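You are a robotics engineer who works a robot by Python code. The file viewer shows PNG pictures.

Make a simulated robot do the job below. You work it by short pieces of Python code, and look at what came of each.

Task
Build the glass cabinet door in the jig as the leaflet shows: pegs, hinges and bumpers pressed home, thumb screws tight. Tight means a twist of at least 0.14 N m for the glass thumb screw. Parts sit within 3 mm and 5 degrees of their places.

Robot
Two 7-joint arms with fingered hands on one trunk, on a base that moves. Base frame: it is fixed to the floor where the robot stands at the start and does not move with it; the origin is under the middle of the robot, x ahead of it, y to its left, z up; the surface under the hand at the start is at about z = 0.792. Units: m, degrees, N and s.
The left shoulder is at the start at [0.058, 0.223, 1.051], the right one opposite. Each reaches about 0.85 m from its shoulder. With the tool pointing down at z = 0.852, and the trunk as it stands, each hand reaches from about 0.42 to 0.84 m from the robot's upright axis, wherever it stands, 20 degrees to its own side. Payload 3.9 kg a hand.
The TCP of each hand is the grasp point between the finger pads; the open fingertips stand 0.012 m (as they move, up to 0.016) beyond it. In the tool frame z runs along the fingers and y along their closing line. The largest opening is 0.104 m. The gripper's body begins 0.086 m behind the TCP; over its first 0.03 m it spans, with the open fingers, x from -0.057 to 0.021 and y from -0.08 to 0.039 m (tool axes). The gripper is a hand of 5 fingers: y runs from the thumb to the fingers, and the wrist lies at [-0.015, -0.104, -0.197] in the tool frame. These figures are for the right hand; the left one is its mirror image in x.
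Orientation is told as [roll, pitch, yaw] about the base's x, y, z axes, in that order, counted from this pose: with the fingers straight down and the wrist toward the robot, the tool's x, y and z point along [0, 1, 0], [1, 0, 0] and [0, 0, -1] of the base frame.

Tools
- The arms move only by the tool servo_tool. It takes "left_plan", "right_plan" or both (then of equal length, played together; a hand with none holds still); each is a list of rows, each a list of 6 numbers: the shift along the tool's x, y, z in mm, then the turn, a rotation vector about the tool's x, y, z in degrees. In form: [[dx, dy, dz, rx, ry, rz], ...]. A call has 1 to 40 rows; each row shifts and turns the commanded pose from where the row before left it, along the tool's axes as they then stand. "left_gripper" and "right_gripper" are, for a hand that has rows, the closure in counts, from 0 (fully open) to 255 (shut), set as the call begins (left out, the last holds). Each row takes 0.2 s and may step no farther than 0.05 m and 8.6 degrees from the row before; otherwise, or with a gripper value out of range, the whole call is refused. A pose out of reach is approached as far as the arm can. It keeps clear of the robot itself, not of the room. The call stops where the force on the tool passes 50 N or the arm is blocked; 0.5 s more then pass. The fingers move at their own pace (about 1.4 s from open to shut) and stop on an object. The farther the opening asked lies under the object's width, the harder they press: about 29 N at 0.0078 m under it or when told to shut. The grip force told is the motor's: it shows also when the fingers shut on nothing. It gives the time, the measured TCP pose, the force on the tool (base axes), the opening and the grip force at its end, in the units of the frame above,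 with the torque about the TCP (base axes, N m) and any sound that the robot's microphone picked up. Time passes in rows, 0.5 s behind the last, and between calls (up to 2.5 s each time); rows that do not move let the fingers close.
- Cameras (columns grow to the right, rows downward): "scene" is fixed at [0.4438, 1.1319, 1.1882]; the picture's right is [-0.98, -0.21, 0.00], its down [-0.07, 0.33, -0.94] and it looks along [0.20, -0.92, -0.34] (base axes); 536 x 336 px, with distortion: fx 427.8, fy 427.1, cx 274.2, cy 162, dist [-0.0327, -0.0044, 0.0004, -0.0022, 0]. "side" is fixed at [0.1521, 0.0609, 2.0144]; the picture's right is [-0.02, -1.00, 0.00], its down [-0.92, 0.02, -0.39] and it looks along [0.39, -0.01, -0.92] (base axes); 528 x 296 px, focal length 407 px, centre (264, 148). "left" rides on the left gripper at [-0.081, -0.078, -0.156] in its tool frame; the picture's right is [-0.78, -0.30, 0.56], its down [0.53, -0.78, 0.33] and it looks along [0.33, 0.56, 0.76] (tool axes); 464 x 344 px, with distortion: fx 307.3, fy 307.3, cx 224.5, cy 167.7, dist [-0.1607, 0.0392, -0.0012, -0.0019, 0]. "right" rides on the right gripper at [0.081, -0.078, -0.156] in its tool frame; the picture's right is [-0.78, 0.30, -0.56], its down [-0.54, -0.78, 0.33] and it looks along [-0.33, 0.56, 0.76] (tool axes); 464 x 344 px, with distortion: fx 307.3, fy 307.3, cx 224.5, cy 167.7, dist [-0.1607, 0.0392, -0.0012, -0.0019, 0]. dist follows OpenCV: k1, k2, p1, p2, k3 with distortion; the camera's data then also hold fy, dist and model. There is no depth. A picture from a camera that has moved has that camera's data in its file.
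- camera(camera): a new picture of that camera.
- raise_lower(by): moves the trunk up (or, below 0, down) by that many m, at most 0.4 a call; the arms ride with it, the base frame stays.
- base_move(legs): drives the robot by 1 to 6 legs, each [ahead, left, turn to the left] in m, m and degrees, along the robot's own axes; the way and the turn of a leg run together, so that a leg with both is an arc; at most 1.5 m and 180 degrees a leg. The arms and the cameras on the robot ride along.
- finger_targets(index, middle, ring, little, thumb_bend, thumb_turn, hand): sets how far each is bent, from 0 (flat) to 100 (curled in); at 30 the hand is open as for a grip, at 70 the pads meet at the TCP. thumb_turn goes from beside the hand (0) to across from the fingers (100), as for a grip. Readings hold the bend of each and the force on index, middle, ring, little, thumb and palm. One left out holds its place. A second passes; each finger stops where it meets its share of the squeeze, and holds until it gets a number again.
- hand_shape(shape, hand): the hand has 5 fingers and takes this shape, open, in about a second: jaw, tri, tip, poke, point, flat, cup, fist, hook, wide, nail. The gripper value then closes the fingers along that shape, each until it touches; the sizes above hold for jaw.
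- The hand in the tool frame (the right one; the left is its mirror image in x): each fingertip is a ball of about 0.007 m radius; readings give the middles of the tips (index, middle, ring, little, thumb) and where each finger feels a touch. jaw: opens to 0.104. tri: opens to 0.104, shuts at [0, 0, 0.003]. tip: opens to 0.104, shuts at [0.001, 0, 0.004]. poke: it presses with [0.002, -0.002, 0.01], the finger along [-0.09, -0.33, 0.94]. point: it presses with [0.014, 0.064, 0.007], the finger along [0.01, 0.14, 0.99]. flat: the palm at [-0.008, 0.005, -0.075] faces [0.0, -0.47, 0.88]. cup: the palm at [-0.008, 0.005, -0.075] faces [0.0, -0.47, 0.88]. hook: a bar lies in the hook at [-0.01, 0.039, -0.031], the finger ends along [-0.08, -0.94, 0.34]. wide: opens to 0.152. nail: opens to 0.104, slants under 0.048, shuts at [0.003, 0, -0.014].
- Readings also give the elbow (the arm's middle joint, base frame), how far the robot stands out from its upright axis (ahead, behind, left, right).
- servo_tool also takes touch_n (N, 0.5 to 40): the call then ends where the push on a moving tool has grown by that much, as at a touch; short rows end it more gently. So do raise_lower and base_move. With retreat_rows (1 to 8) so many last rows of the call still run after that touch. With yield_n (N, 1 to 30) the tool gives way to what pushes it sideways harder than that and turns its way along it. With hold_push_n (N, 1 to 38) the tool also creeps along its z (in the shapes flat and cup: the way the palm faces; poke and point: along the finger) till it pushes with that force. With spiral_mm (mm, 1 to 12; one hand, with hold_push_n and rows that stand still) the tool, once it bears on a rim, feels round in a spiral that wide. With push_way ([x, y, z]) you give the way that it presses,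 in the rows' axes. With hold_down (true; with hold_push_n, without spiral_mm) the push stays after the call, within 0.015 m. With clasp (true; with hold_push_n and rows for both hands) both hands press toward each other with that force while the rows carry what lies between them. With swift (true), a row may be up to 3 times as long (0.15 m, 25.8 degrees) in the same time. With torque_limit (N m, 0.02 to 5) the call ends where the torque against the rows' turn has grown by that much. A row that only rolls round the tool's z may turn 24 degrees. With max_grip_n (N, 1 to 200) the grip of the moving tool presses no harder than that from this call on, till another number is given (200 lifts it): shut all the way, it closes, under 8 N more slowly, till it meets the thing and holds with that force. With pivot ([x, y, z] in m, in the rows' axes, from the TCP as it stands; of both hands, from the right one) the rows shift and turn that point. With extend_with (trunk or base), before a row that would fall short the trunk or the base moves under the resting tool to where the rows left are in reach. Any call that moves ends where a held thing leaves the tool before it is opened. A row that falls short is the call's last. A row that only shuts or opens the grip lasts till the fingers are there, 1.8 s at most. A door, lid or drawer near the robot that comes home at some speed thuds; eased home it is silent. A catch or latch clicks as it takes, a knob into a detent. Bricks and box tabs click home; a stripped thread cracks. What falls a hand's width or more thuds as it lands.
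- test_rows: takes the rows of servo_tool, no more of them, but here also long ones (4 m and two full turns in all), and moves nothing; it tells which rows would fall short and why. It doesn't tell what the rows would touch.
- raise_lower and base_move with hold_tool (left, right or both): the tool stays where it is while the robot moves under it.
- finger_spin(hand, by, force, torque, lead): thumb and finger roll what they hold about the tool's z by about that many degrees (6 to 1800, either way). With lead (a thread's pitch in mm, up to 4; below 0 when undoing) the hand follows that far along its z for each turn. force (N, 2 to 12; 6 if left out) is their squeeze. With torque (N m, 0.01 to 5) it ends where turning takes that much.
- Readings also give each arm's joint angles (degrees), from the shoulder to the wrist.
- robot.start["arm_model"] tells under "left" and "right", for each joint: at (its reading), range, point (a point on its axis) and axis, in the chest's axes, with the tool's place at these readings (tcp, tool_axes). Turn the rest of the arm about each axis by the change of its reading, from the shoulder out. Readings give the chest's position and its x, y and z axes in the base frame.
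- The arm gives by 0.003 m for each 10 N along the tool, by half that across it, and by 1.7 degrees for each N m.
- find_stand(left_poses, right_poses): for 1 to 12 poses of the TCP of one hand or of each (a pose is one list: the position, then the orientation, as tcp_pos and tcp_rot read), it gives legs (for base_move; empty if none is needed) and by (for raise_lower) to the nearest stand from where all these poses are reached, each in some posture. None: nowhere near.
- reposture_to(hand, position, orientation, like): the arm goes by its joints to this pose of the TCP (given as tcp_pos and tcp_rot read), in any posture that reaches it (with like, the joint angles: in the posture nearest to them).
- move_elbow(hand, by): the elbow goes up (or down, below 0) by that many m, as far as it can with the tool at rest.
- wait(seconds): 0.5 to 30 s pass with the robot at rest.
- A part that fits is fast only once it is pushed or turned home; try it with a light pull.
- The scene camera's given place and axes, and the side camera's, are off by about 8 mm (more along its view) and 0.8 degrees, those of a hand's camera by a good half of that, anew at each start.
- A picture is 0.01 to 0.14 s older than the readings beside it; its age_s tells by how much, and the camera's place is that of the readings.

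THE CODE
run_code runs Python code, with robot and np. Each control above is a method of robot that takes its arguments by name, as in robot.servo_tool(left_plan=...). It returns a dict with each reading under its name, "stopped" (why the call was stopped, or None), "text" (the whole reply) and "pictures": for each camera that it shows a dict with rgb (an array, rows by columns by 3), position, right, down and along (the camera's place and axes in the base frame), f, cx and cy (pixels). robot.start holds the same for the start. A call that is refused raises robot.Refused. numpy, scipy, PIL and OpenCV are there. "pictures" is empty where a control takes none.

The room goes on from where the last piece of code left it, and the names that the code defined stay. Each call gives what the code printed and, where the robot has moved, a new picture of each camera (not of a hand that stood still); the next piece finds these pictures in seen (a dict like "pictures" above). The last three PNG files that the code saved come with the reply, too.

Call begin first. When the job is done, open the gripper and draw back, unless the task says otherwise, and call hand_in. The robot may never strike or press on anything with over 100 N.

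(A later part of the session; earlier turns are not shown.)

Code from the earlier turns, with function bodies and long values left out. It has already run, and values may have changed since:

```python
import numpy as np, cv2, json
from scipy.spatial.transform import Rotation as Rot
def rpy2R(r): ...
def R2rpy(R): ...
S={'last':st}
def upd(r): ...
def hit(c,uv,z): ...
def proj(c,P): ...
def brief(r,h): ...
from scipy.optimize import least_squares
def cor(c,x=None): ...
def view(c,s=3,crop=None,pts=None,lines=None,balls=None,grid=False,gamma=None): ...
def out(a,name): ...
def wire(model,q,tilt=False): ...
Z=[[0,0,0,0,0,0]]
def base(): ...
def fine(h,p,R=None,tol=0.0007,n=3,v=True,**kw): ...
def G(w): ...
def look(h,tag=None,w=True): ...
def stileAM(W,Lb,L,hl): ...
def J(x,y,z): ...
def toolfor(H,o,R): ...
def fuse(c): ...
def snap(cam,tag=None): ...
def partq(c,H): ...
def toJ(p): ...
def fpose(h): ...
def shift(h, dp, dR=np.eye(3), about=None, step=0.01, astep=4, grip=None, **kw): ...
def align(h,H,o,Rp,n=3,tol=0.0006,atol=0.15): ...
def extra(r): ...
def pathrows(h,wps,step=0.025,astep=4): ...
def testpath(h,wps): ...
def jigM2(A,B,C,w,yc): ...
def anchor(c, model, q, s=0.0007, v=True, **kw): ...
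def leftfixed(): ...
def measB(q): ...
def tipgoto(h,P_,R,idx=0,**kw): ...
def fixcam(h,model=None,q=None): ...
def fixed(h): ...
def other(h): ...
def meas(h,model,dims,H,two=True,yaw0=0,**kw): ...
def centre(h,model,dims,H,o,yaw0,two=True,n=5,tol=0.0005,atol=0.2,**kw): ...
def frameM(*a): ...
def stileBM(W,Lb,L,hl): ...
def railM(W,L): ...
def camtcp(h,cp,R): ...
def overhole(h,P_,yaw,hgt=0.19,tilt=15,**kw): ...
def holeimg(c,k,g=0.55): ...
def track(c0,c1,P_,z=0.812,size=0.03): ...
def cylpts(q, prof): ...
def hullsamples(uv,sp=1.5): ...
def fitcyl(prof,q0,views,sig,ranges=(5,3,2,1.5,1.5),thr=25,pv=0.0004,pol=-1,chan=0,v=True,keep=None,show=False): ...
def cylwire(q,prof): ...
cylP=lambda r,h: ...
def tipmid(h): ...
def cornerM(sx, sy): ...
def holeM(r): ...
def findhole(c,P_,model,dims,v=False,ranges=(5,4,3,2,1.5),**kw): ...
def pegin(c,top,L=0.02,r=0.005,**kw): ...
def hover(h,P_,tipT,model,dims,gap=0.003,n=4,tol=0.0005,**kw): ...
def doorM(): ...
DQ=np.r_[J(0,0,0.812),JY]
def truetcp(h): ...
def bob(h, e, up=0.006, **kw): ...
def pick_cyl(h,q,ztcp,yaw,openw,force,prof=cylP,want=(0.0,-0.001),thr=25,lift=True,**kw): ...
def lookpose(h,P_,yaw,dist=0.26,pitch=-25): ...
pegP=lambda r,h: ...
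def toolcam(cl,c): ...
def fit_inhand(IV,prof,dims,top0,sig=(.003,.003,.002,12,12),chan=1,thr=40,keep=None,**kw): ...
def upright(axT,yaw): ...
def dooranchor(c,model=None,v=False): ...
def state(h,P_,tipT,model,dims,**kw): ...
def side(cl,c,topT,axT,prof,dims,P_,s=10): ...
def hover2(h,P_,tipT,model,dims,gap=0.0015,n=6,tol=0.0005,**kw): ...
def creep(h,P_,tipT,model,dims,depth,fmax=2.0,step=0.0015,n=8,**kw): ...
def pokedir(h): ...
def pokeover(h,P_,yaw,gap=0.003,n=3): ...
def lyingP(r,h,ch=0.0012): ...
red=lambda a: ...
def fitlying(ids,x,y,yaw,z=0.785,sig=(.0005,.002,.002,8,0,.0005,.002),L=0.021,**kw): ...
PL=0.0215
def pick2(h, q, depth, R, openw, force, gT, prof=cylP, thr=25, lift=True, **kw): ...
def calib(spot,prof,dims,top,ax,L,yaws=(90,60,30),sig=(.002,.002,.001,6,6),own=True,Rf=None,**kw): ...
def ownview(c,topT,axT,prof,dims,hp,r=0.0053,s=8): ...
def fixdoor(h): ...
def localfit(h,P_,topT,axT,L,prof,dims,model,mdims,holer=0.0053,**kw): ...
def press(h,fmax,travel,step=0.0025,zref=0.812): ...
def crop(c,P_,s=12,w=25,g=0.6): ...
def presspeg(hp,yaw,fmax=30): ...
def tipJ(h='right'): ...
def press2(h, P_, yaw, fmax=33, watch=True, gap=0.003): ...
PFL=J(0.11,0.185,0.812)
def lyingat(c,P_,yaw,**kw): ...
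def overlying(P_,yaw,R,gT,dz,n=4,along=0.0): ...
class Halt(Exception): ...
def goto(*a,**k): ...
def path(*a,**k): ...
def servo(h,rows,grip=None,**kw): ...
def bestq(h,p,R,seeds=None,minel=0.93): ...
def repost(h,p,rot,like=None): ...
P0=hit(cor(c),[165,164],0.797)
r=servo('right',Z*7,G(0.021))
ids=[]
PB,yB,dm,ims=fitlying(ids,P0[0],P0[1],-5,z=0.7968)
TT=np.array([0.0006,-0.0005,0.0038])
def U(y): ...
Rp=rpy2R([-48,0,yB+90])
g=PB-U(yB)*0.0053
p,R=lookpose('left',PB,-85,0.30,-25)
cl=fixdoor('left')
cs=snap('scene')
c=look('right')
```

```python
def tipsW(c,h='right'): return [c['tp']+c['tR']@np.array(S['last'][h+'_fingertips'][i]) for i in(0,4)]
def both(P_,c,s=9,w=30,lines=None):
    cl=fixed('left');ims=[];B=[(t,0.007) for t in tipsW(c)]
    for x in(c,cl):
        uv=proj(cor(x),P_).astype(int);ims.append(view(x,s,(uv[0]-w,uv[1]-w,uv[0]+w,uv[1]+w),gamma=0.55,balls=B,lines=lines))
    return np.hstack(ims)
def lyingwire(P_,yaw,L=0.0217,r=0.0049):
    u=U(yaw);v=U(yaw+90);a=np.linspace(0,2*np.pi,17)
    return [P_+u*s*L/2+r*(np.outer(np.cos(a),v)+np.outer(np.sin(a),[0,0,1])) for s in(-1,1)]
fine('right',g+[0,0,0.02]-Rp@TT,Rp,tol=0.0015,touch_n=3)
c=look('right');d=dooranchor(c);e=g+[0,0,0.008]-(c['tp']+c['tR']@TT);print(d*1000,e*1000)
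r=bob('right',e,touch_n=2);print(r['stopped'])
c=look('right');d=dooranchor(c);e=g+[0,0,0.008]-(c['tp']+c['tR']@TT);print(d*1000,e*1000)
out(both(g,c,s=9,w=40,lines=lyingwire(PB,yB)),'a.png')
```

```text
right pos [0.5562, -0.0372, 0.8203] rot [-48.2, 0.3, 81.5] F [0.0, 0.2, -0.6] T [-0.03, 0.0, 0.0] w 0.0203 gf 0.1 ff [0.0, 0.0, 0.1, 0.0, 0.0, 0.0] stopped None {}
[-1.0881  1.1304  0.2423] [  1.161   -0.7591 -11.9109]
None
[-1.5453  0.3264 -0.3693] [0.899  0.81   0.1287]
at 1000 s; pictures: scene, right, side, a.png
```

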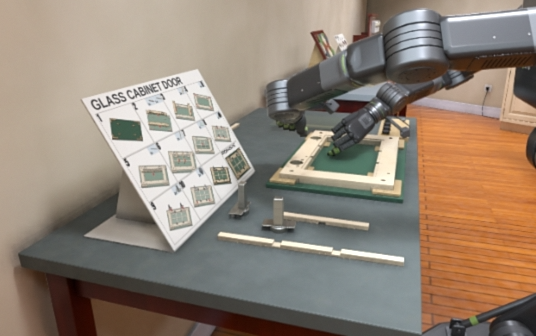

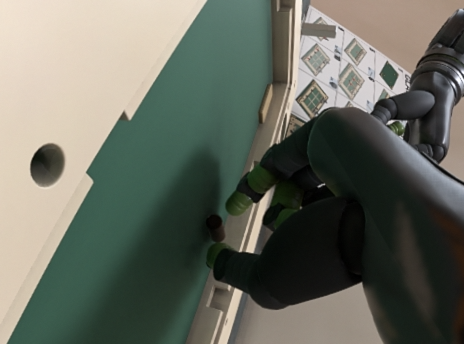

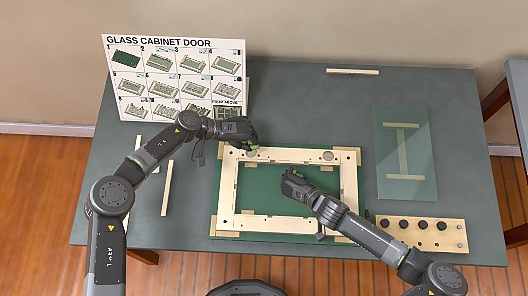

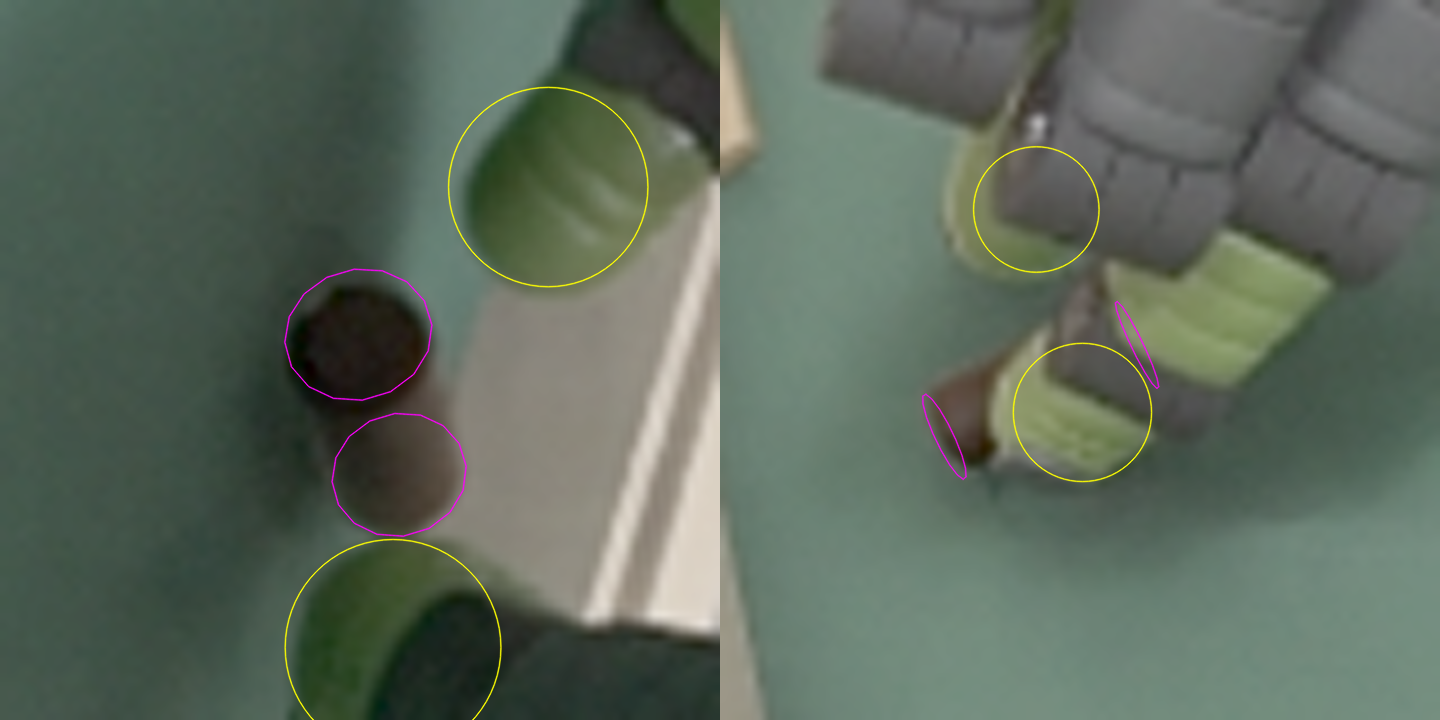

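```python
r=bob('right',-U(yB)*0.0015+[0,0,-0.002],up=0.003)
c=look('right');dooranchor(c);a0=both(g,c,s=7,w=40,lines=lyingwire(PB,yB))
dn=list(Rp.T@[0,0,-1.])
r=servo('right',Z*5,hold_push_n=1.5,push_way=dn);brief(r,'right');print(r.get('right_touch'))
c=look('right');dooranchor(c);print(tipsW(c));a1=both(g,c,s=7,w=40,lines=lyingwire(PB,yB))
out(np.vstack([a0,a1]),'a.png')
```

```text
right pos [0.5569, -0.0381, 0.8021] rot [-48.3, 0.3, 81.5] F [-0.5, -0.1, 0.9] T [0.01, 0.0, -0.01] w 0.0203 gf 0.0 ff [0.8, 0.0, 0.0, 0.0, 0.3, 0.0] stopped None {}
[[0.0024, 0.0187, 0.0132], None, None, None, None]
[array([ 0.5605, -0.0213,  0.7986]), array([ 0.5545, -0.0561,  0.7992])]
at 1003 s; pictures: scene, right, side, a.png
```

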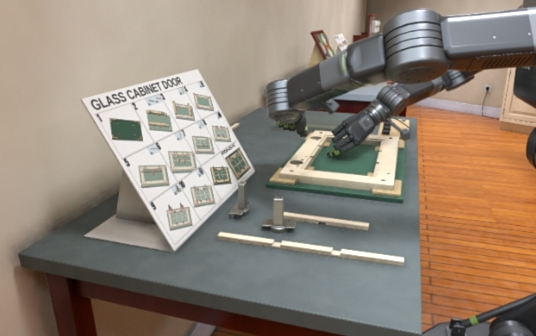

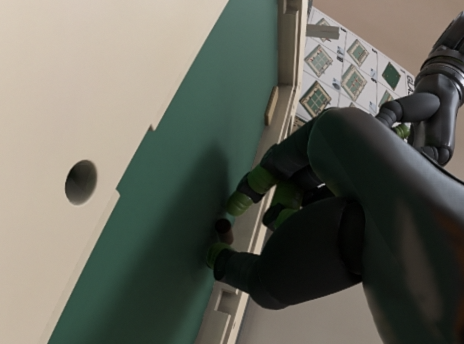

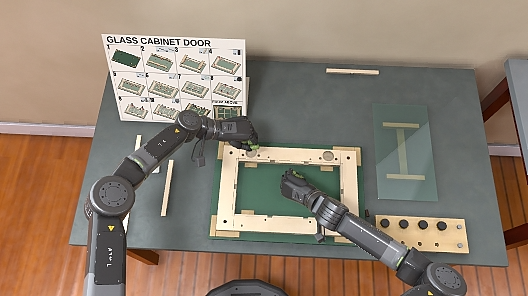

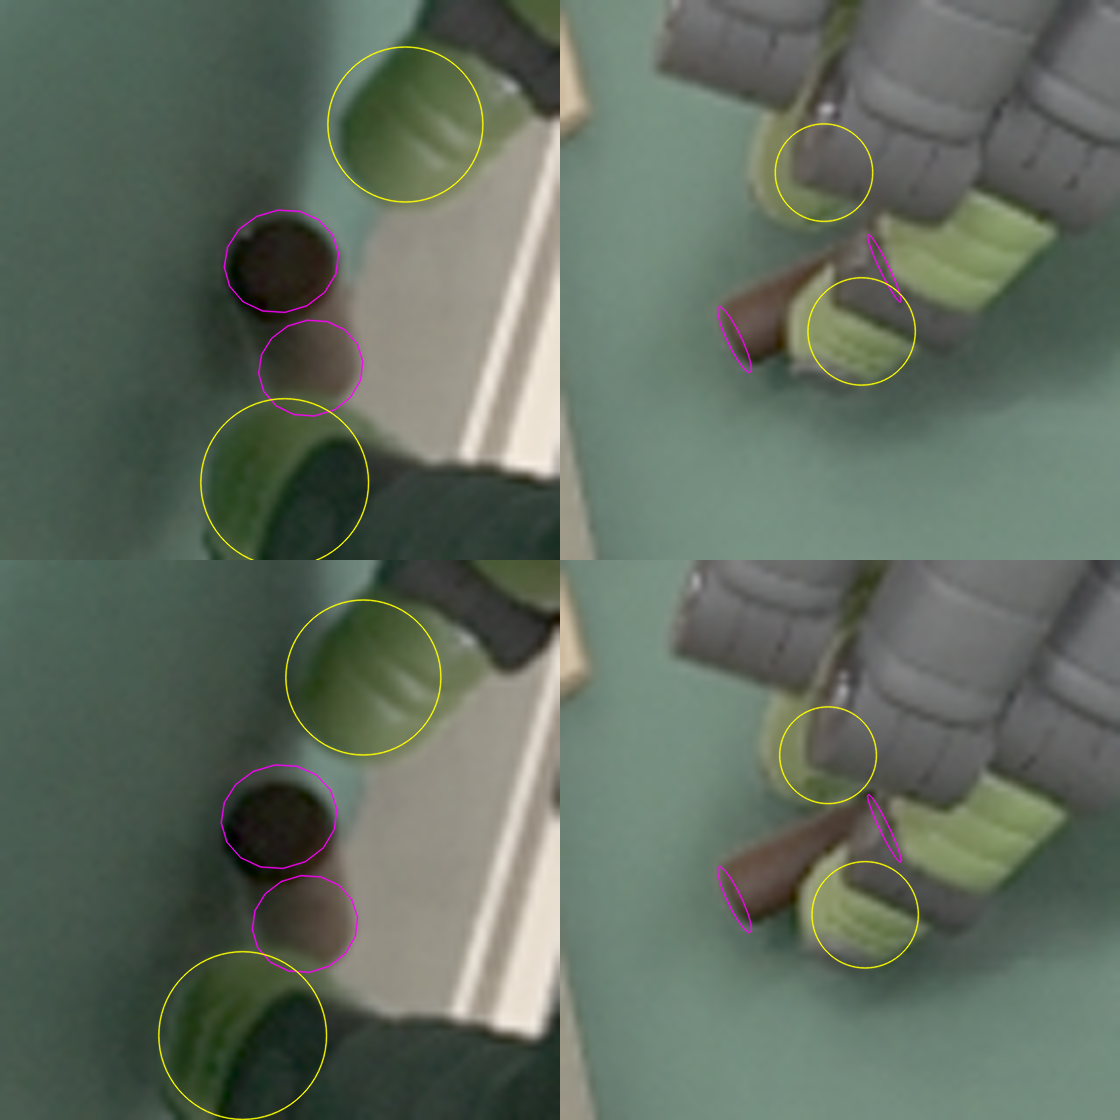

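```python
r=servo('right',Z*6,255,hold_push_n=1.5,push_way=dn,max_grip_n=6);brief(r,'right');print(r['right_fingertips'][0],r['right_fingertips'][4],r.get('right_touch'))
c=look('right');dooranchor(c);a0=both(g,c,s=7,w=40)
r=shift('right',[0,0,0.012],step=0.003);brief(r,'right');print(r['right_fingertips'][0],r['right_fingertips'][4],r.get('right_touch'))
c=look('right');dooranchor(c);a1=both(g+[0,0,0.01],c,s=7,w=40)
out(np.vstack([a0,a1]),'a.png')
```

```text
right pos [0.5568, -0.0382, 0.8039] rot [-48.2, 0.3, 81.5] F [-0.3, 0.2, 1.2] T [-0.01, -0.02, 0.04] w 0.0061 gf 3.0 ff [4.1, 0.0, 0.0, 0.0, 2.8, 0.0] stopped None {}
[0.0013, 0.0076, 0.0033] [-0.0001, -0.0128, 0.0019] [[0.002, 0.0056, 0.0069], None, None, None, [0.0017, -0.0062, 0.0037]]
right pos [0.5567, -0.0385, 0.8153] rot [-48.2, 0.3, 81.5] F [-0.4, -0.1, -0.4] T [-0.01, -0.02, 0.01] w 0.0062 gf 2.7 ff [2.9, 0.1, 0.0, 0.0, 2.9, 0.0] stopped None {}
[0.0013, 0.0076, 0.0033] [-0.0001, -0.0128, 0.0019] [[0.0022, 0.0031, 0.0053], None, None, None, [0.0011, -0.0062, 0.0031]]
at 1007 s; pictures: scene, right, side, a.png
```

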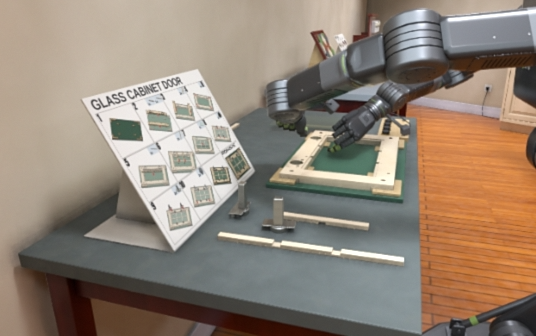

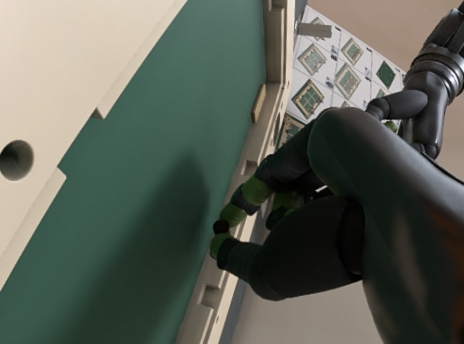

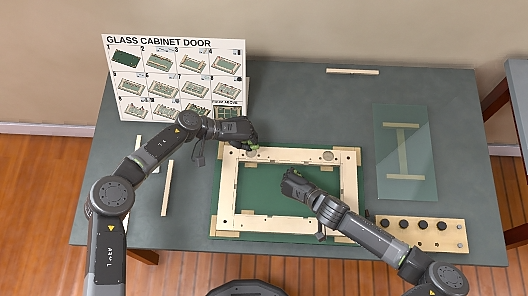

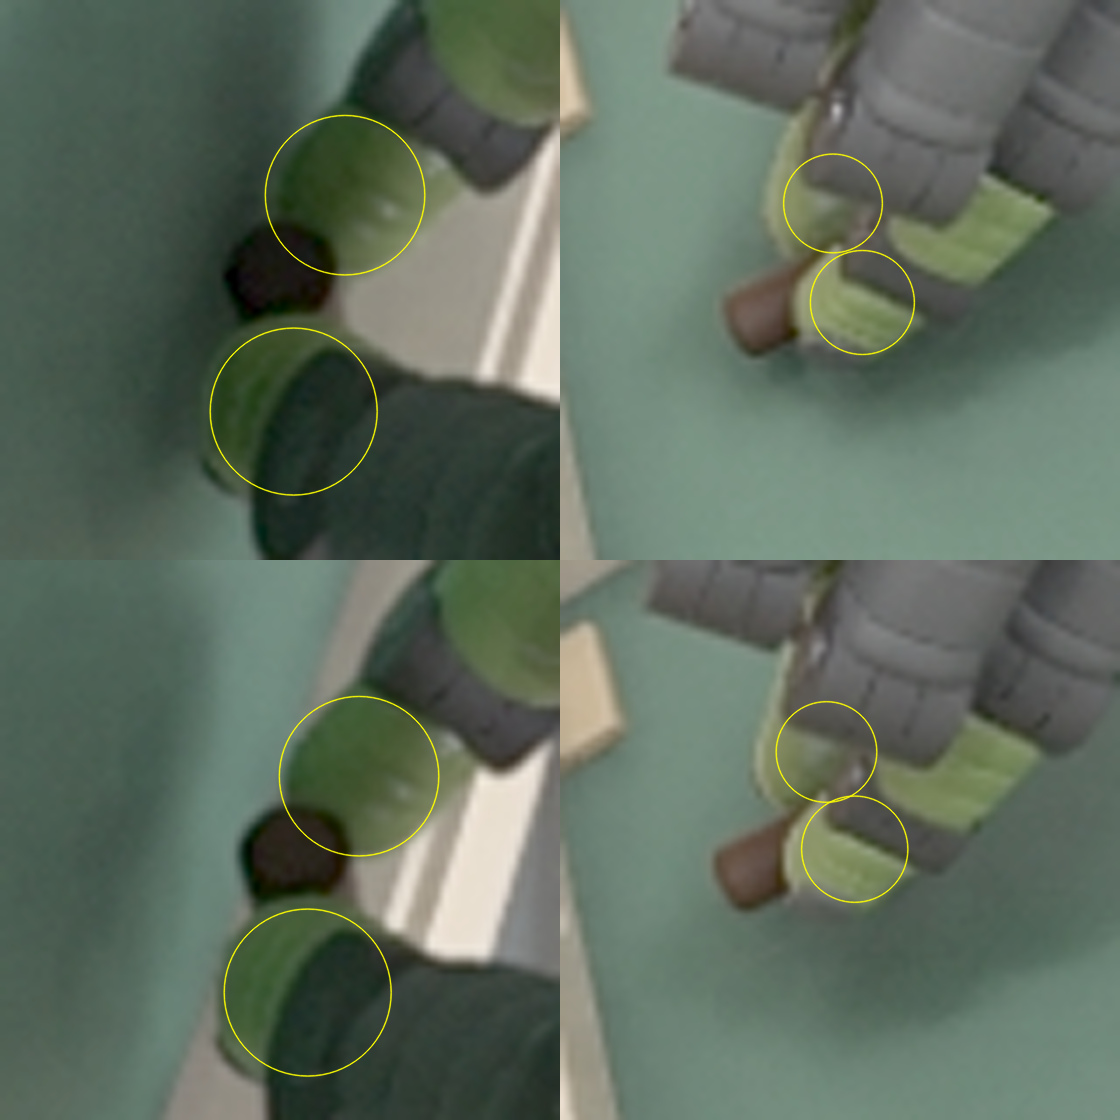

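```python
tpP=np.array([0.5568,-0.0382,0.8039])+[0.0005,0,-0.0003];RP=rpy2R([-48.2,0.3,81.5])
axT=RP.T@U(yB);topT=RP.T@(PB-U(yB)*PL/2-tpP);print(topT,axT)
pin=np.array([0.55,-0.02,0.835])
wps=[(pin-R@TT,R) for R in [rpy2R([-48,0,81]),rpy2R([-25,0,70]),rpy2R([0,0,60]),rpy2R([22,0,50]),rpy2R([42,0,45])]]
print(testpath('right',wps)[:200])
path('right',wps,step=0.008,astep=4);print(S['last']['right_joint angles'],S['last'].get('right_touch'))
c=look('right');dooranchor(c);cl=fixed('left')
out(np.hstack([view(c,2),view(cl,2)]),'a.png')
top=c['tp']+c['tR']@topT;print(top,c['tR']@axT)
out(both(top+[0,0,-0.01],c,s=9,w=35,lines=cylwire(np.r_[top,0,0,0.0049,PL],pegP)),'b.png')
```

```text
[ 0.0078 -0.0002  0.0014] [-0.6665 -0.0015  0.7455]
every row is in reach
right fingertips at the last pose, as now bent (base frame): [[0.555, -0.013, 0.835], [0.578, -0.053, 0.871], [0.589, -0.068, 0.865], [0.596, -0.076, 0.862], [0.542, -0.029, 0.83
right pos [0.5518, -0.0216, 0.8379] rot [42.1, -0.1, 44.7] F [0.8, 0.3, -0.5] T [0.01, -0.04, -0.05] w 0.0058 gf 3.1 ff [2.6, 0.0, 0.0, 0.1, 2.6, 0.1] stopped None {}
[52.5, 39.2, -51.0, 68.2, 110.3, -70.2, -21.7] [[0.0019, 0.0029, 0.0055], None, None, None, [0.0023, -0.0065, 0.0034]]
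[ 0.5466 -0.0157  0.8422] [-0.0038  0.0028 -1.    ]
at 1014 s; pictures: scene, right, side, a.png, b.png
```

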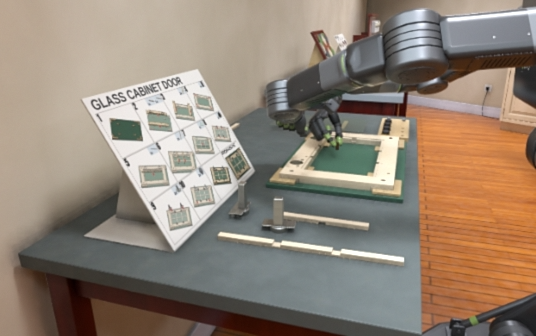

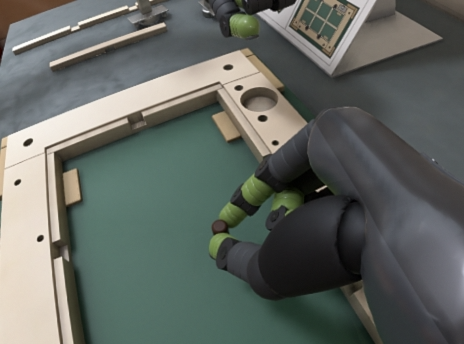

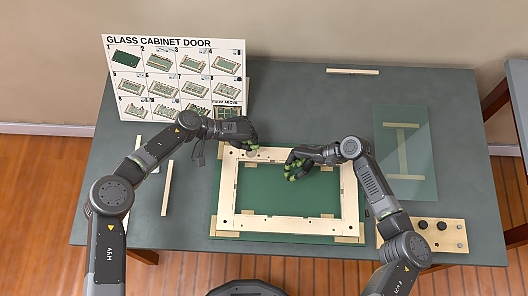

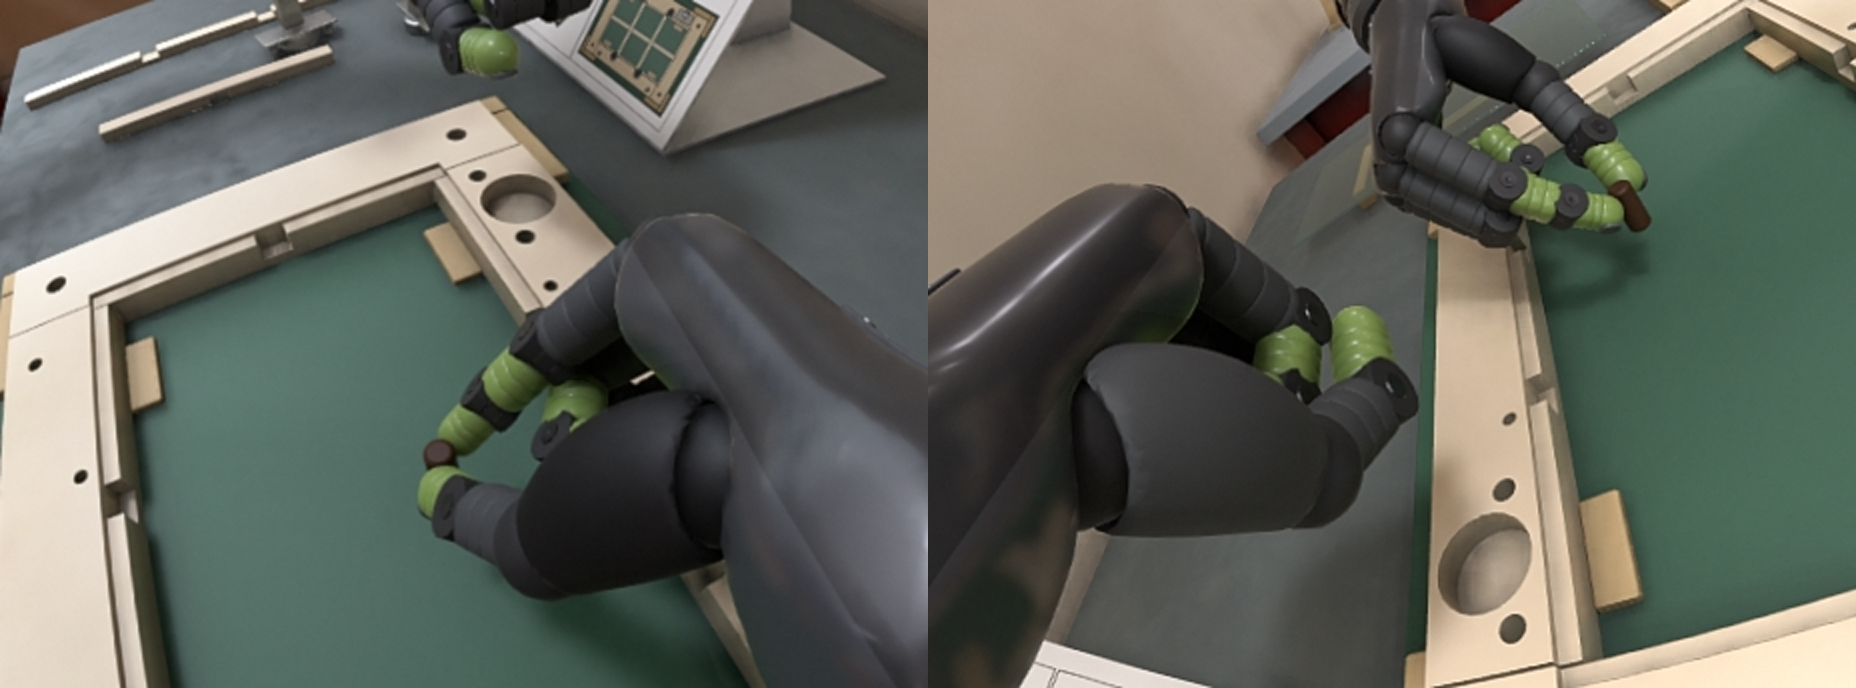

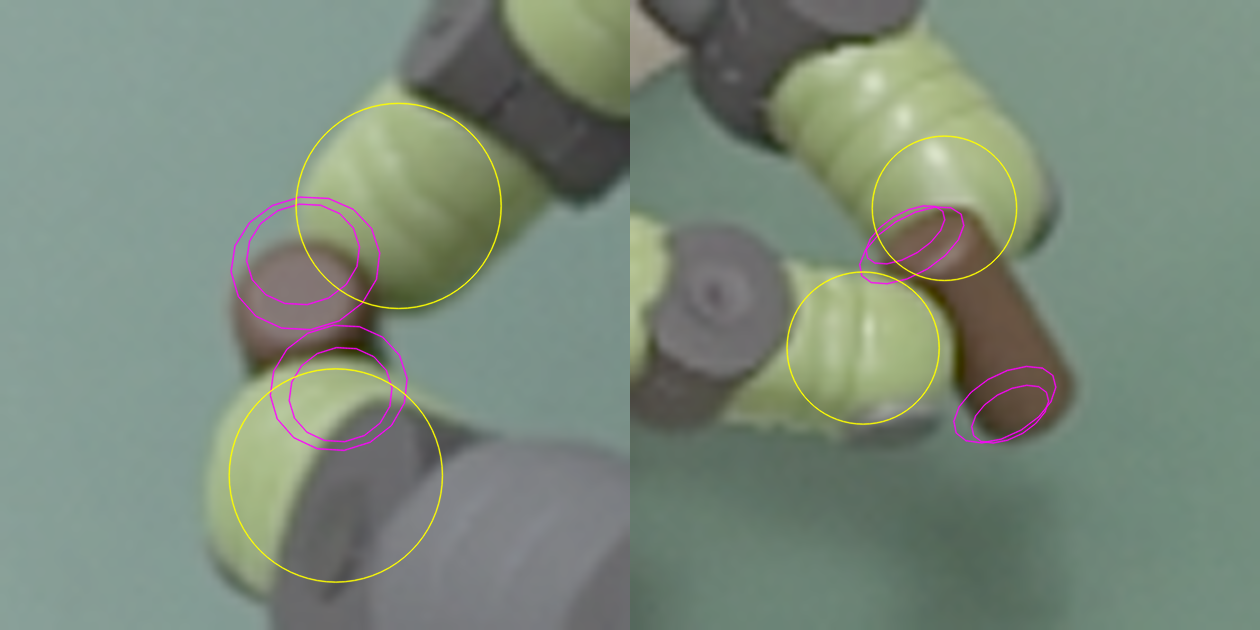

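```python
topT0=topT+[-0.0003,-0.002,0.0005]
topT,axT,im=calib(np.array([0.548,-0.025,0.822]),pegP,[0.0049,PL],topT0,axT,PL,yaws=(55,25,-5),Rf=lambda yw:rpy2R([42,0,yw]))
out(im,'a.png');print(rpy2R([42,0,0])@axT,S['last']['right_joint angles'],S['last'].get('right_touch'))
```

```text
cyl [ 0.0061  0.0025 -0.0029  0.3859 40.1863  0.0049  0.0215] [36, 39, 30, 17]
top [ 0.0061 -0.0025  0.0029] ax [-0.6453 -0.0067  0.7639] tip [-0.0078 -0.0026  0.0193]
[-0.0067  0.0316 -0.9995] [36.3, 56.7, -51.0, 107.1, 53.7, -34.0, 64.3] [[0.002, 0.0027, 0.005], None, None, None, [0.0022, -0.0055, 0.0049]]
at 1020 s; pictures: scene, right, side, a.png
```

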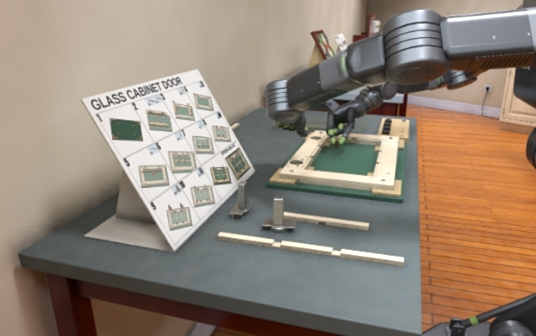

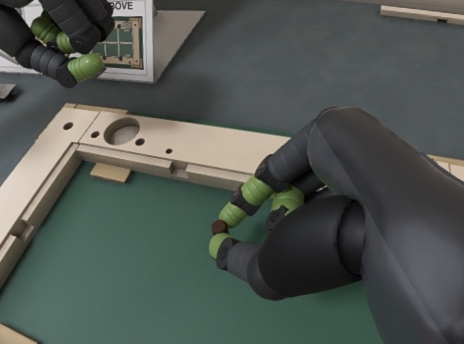

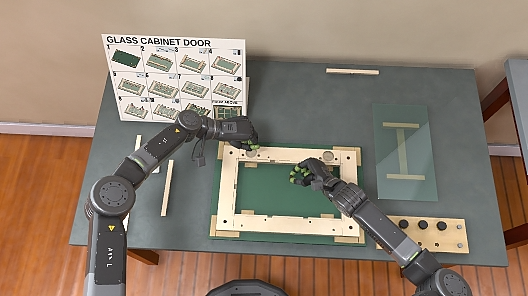

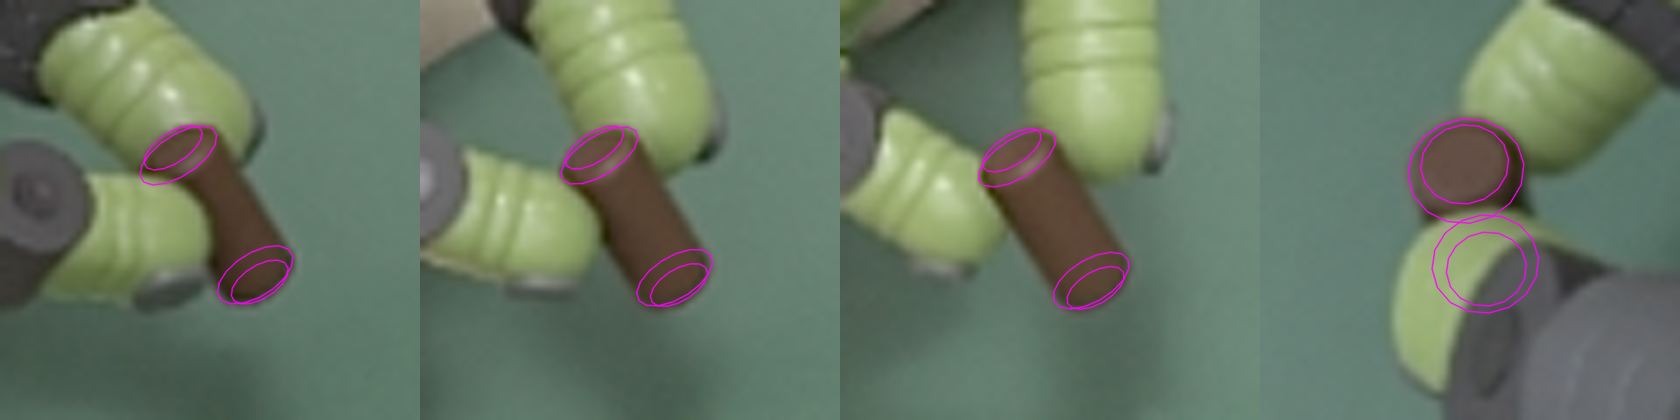

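```python
def Rup(axT,yaw,roll=40):
    R=rpy2R([roll,0,yaw]);a=R@axT;b=np.array([0,0,-1.]);v=np.cross(a,b);s=np.linalg.norm(v)
    return Rot.from_rotvec(v/s*np.arctan2(s,a@b)).as_matrix()@R
tipT=topT+axT*PL
p,R=lookpose('left',PFL,-60,0.29,-24);print(p)
goto('left',[0.62,0.20,0.92],[0,-24,-70],v=False);goto('left',p,R)
cl=fixdoor('left')
Rr=Rup(axT,15);print(R2rpy(Rr))
shift('right',[0,0,0.008])
goto('right',PFL+[-0.005,-0.03,0.015]-Rr@tipT,Rr,step=0.015,astep=4)
c=look('right');dooranchor(c);hp=findhole(c,PFL,holeM,[0.0053],ranges=(3,2,1.5))[:3];print(toJ(hp)*1000)
cl=fixed('left');h2=findhole(cl,hp,holeM,[0.0053],ranges=(3,2,1.5))[:3];print(toJ(h2)*1000)
out(np.hstack([view(c,2,lines=wire(doorM,DQ)),view(cl,2,lines=wire(doorM,DQ))]),'a.png')
out(np.hstack([view(x,10,tuple(np.r_[proj(cor(x),hp).astype(int)-25,proj(cor(x),hp).astype(int)+25]),lines=wire(holeM,np.r_[hh,0,0.0053])) for x,hh in((c,hp),(cl,h2))]),'b.png')
```

```text
[0.6629 0.2981 0.8845]
left pos [0.659, 0.2994, 0.8843] rot [0.0, -24.1, -60.4] F [0.5, -0.4, -0.1] T [0.01, 0.0, 0.0] w 0.0002 gf 0.2 ff [0.0, 0.1, 0.1, 0.1, 0.1, 0.0] stopped None {}
  !! off by 4.1 mm 0.4 deg {}
[40.1863 -0.3859 14.9994]
right pos [0.6406, 0.1262, 0.8483] rot [40.2, -0.6, 15.0] F [-0.5, 0.4, 0.6] T [0.03, 0.04, 0.0] w 0.0058 gf 3.2 ff [2.4, 0.0, 0.1, 0.0, 2.4, 0.0] stopped None {}
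[109.5819 185.1949 812.    ]
[109.5065 184.2138 812.    ]
at 1029 s; pictures: scene, right, left, side, a.png, b.png
```

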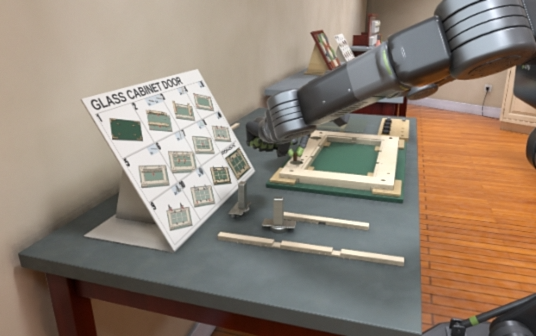

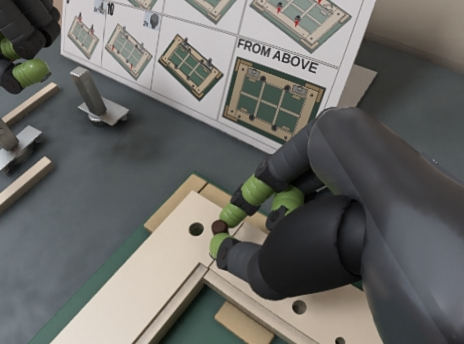

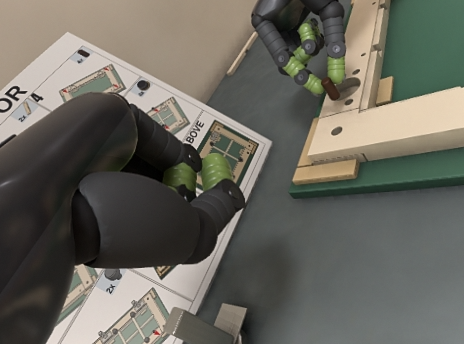

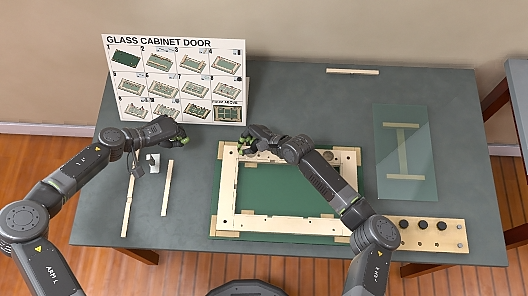

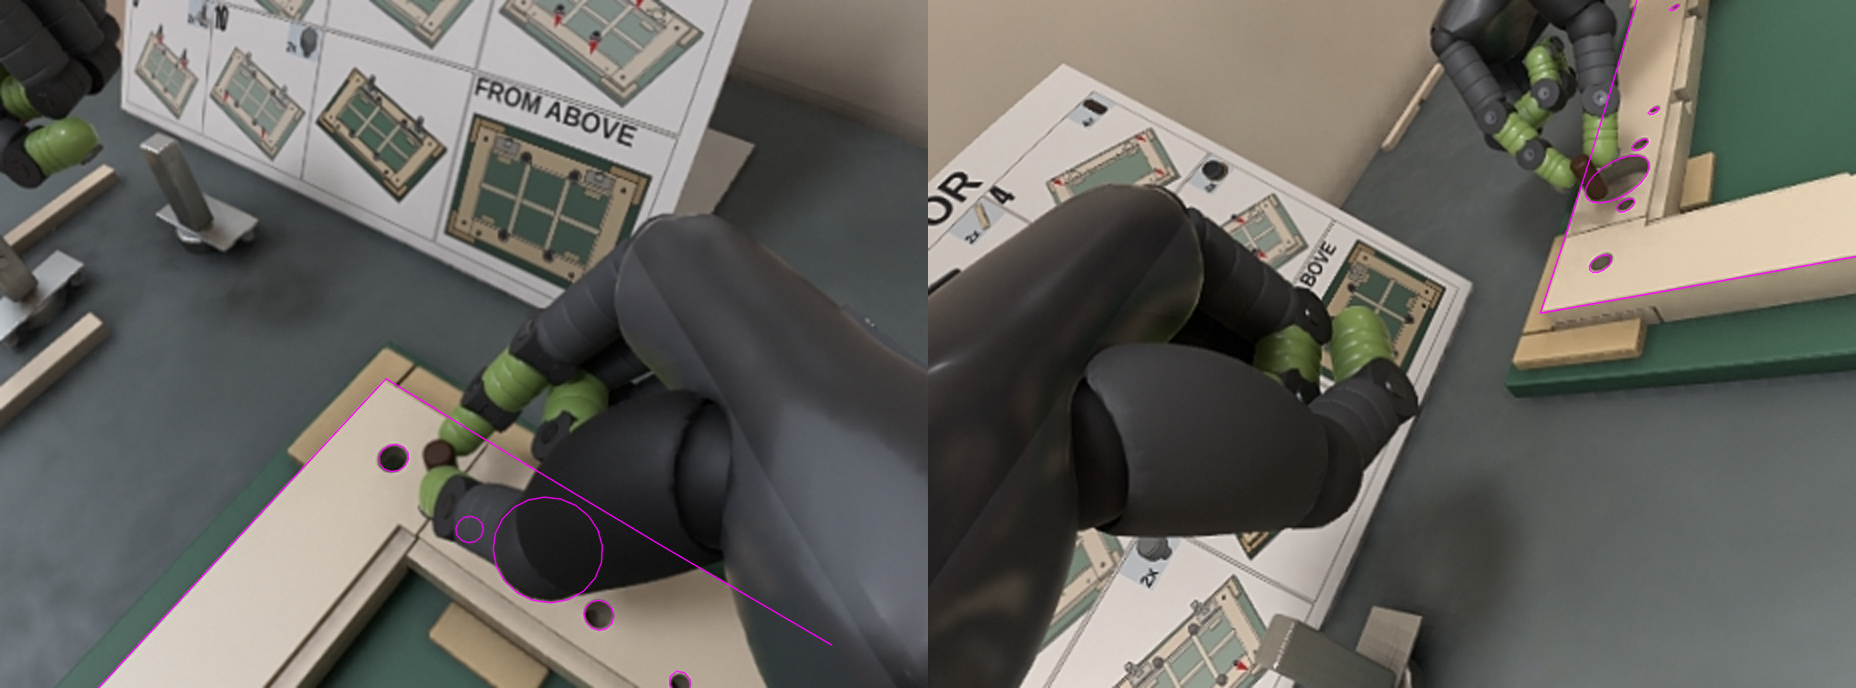

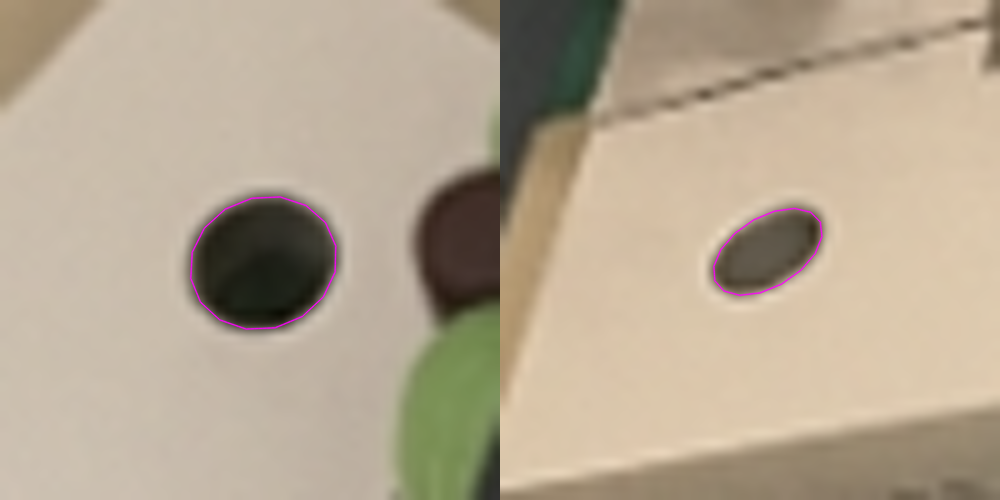

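```python
def tilt_of(a): return least_squares(lambda t:Rot.from_euler('xy',t,degrees=True).apply([0,0,1])-a,[0,0]).x
def holeref(P_,r=0.0053,h='right'):
    c=look(h);dooranchor(c);hp=findhole(c,P_,holeM,[r],ranges=(3,2,1.5))[:3]
    cl=fixed(other(h));dooranchor(cl);h2=findhole(cl,hp,holeM,[r],ranges=(3,2,1.5))[:3]
    print('  hole',(toJ(hp)*1000).round(1),'other-cam shift',((hp-h2)*1000).round(1));return hp,hp-h2
def state2(hp,dl,topT,axT,L,prof,dims,h='right',r=0.0053,sig=(.0015,.0015,.0015,2,2),img=True,**kw):
    c=look(h);dooranchor(c);cl=fixed(other(h));dooranchor(cl);cl['position']=cl['position']+dl
    top=c['tp']+c['tR']@topT;t=tilt_of(-(c['tR']@axT));kw=dict(dict(chan=1,thr=30),**kw)
    q=fitcyl(prof,np.r_[top,t,dims],[c['id'],cl['id']],list(sig)+[0]*len(dims),pv=1e-6,ranges=(3,2,1.5,1.5),v=False,**kw)
    ax=Rot.from_euler('xy',q[3:5],degrees=True).apply([0,0,-1]);tip=q[:3]+ax*L;tip0=top+c['tR']@axT*L
    print('  tip-hole',((tip-hp)*1000).round(1),'(own',((tip0-hp)*1000).round(1),') tilt',q[3:5].round(1),'F',S['last'][h+'_mean force'])
    ims=[]
    for x in(c,cl):
        uv=proj(cor(x),(q[:3]+hp)/2).astype(int);cr=(uv[0]-28,uv[1]-28,uv[0]+28,uv[1]+28)
        ims.append(view(x,8,cr,gamma=0.7,lines=cylwire(q,prof)+wire(holeM,np.r_[hp,0,r])))
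    ims.append(view(cl,8,cr,gamma=0.7))
    return tip,tip0,np.hstack(ims)
hp,dl=holeref(PFL)
tip,tip0,im0=state2(hp,dl,topT,axT,PL,pegP,[0.0049,PL])
shift('right',hp+[0,0,0.008]-tip,step=0.006)
for i in range(5):
    tip,tip0,im=state2(hp,dl,topT,axT,PL,pegP,[0.0049,PL]);e=hp+[0,0,0.002]-tip
    if np.linalg.norm(e[:2])<0.0006 and abs(e[2])<0.0012 or i==4: break
    bob('right',e*(1 if i==0 else 0.7),up=0.004)
out(np.vstack([im0,im]),'a.png')
```

```text
hole [109.6 185.1 812. ] other-cam shift [-0.1  0.2  0. ]
  tip-hole [ -3.8 -27.1  17. ] (own [ -4.1 -27.2  17.3] ) tilt [-0.  -0.3] F [0.18, 0.28, 0.15]
  tip-hole [-0.1 -1.2  9.2] (own [-0.4 -1.2  9.4] ) tilt [-0.3 -0.3] F [0.17, 0.06, 0.18]
  tip-hole [ 0.7 -0.3  2.2] (own [ 0.6 -0.2  2.6] ) tilt [-0.5  0.3] F [-0.38, 0.08, -0.12]
  tip-hole [ 0.2 -0.7  3. ] (own [ 0.  -0.7  3.3] ) tilt [-0.4  0. ] F [0.17, 0.34, -0.25]
  tip-hole [-0.3  0.5  2. ] (own [-0.6  0.4  2.4] ) tilt [-0.2 -0.1] F [-0.17, 0.27, 0.5]
at 1037 s; pictures: scene, right, side, a.png
```

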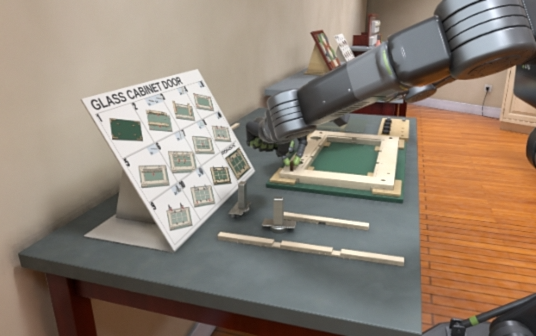

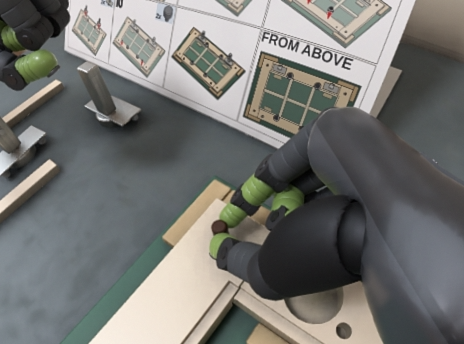

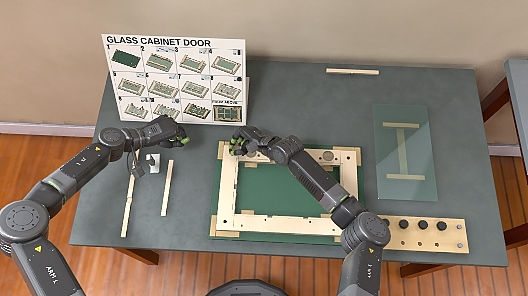

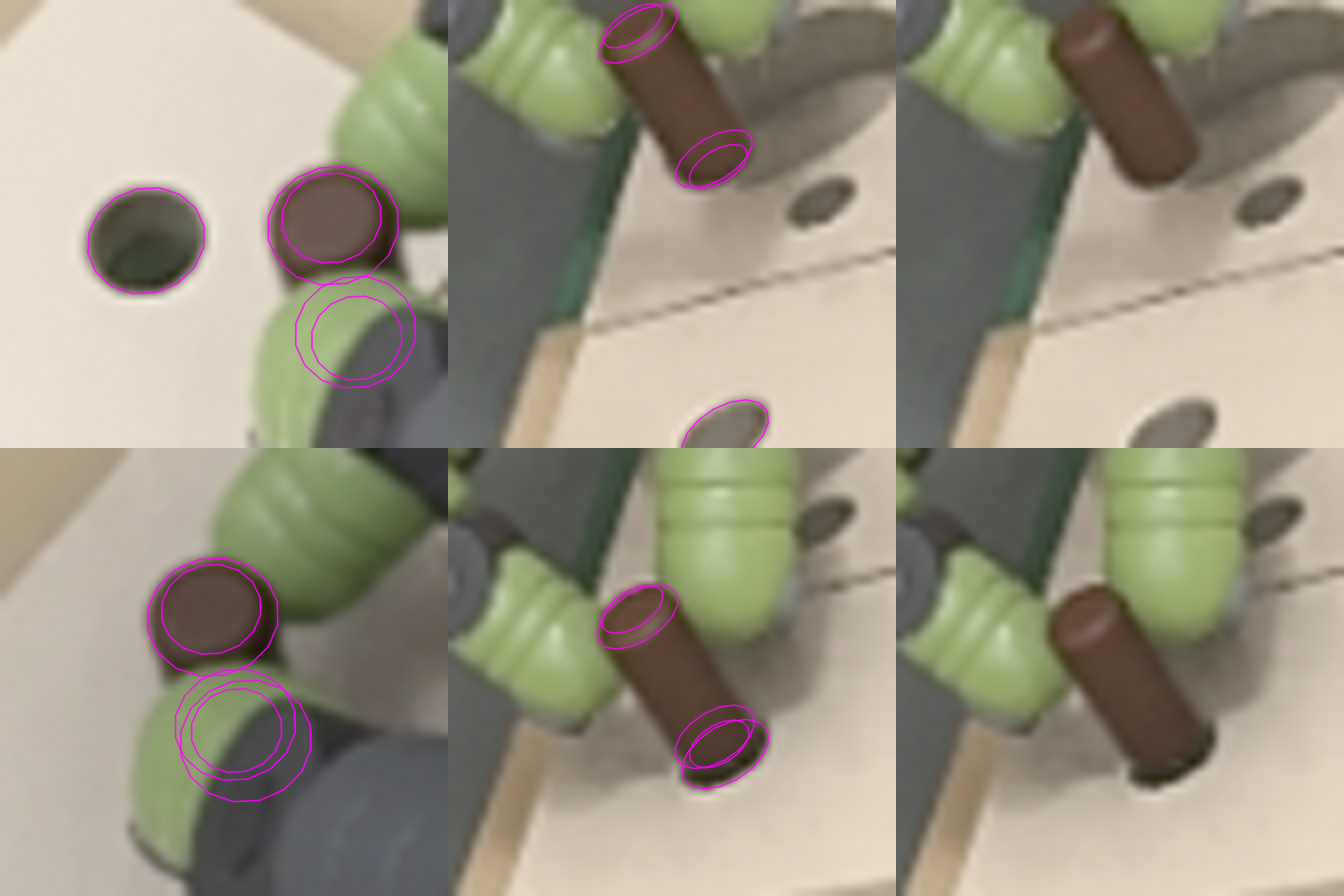

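```python
ims=[]
for i in range(8):
    r=shift('right',[0,0,-0.0015],step=0.00075)
    tip,tip0,im=state2(hp,dl,topT,axT,PL,pegP,[0.0049,PL]);ims.append(im)
    if S['last']['right_mean force'][2]>1.2 or tip[2]-hp[2]<-0.0065 or np.linalg.norm(tip-tip0)>0.0018: break
out(np.vstack(ims[-2:]),'a.png');print(S['last'].get('right_touch'))
```

```text
tip-hole [-1.1 -0.  -0.4] (own [-1.4 -0.3  0.1] ) tilt [0.4 0.1] F [-0.49, -0.18, 0.01]
  tip-hole [-0.6 -0.3 -1.1] (own [-1.4 -0.6 -1.1] ) tilt [ 0.6 -0.9] F [0.07, -0.09, 1.82]
[[0.0016, 0.0029, 0.0045], None, None, None, [0.0023, -0.0065, 0.0036]]
at 1039 s; pictures: scene, right, side, a.png
```

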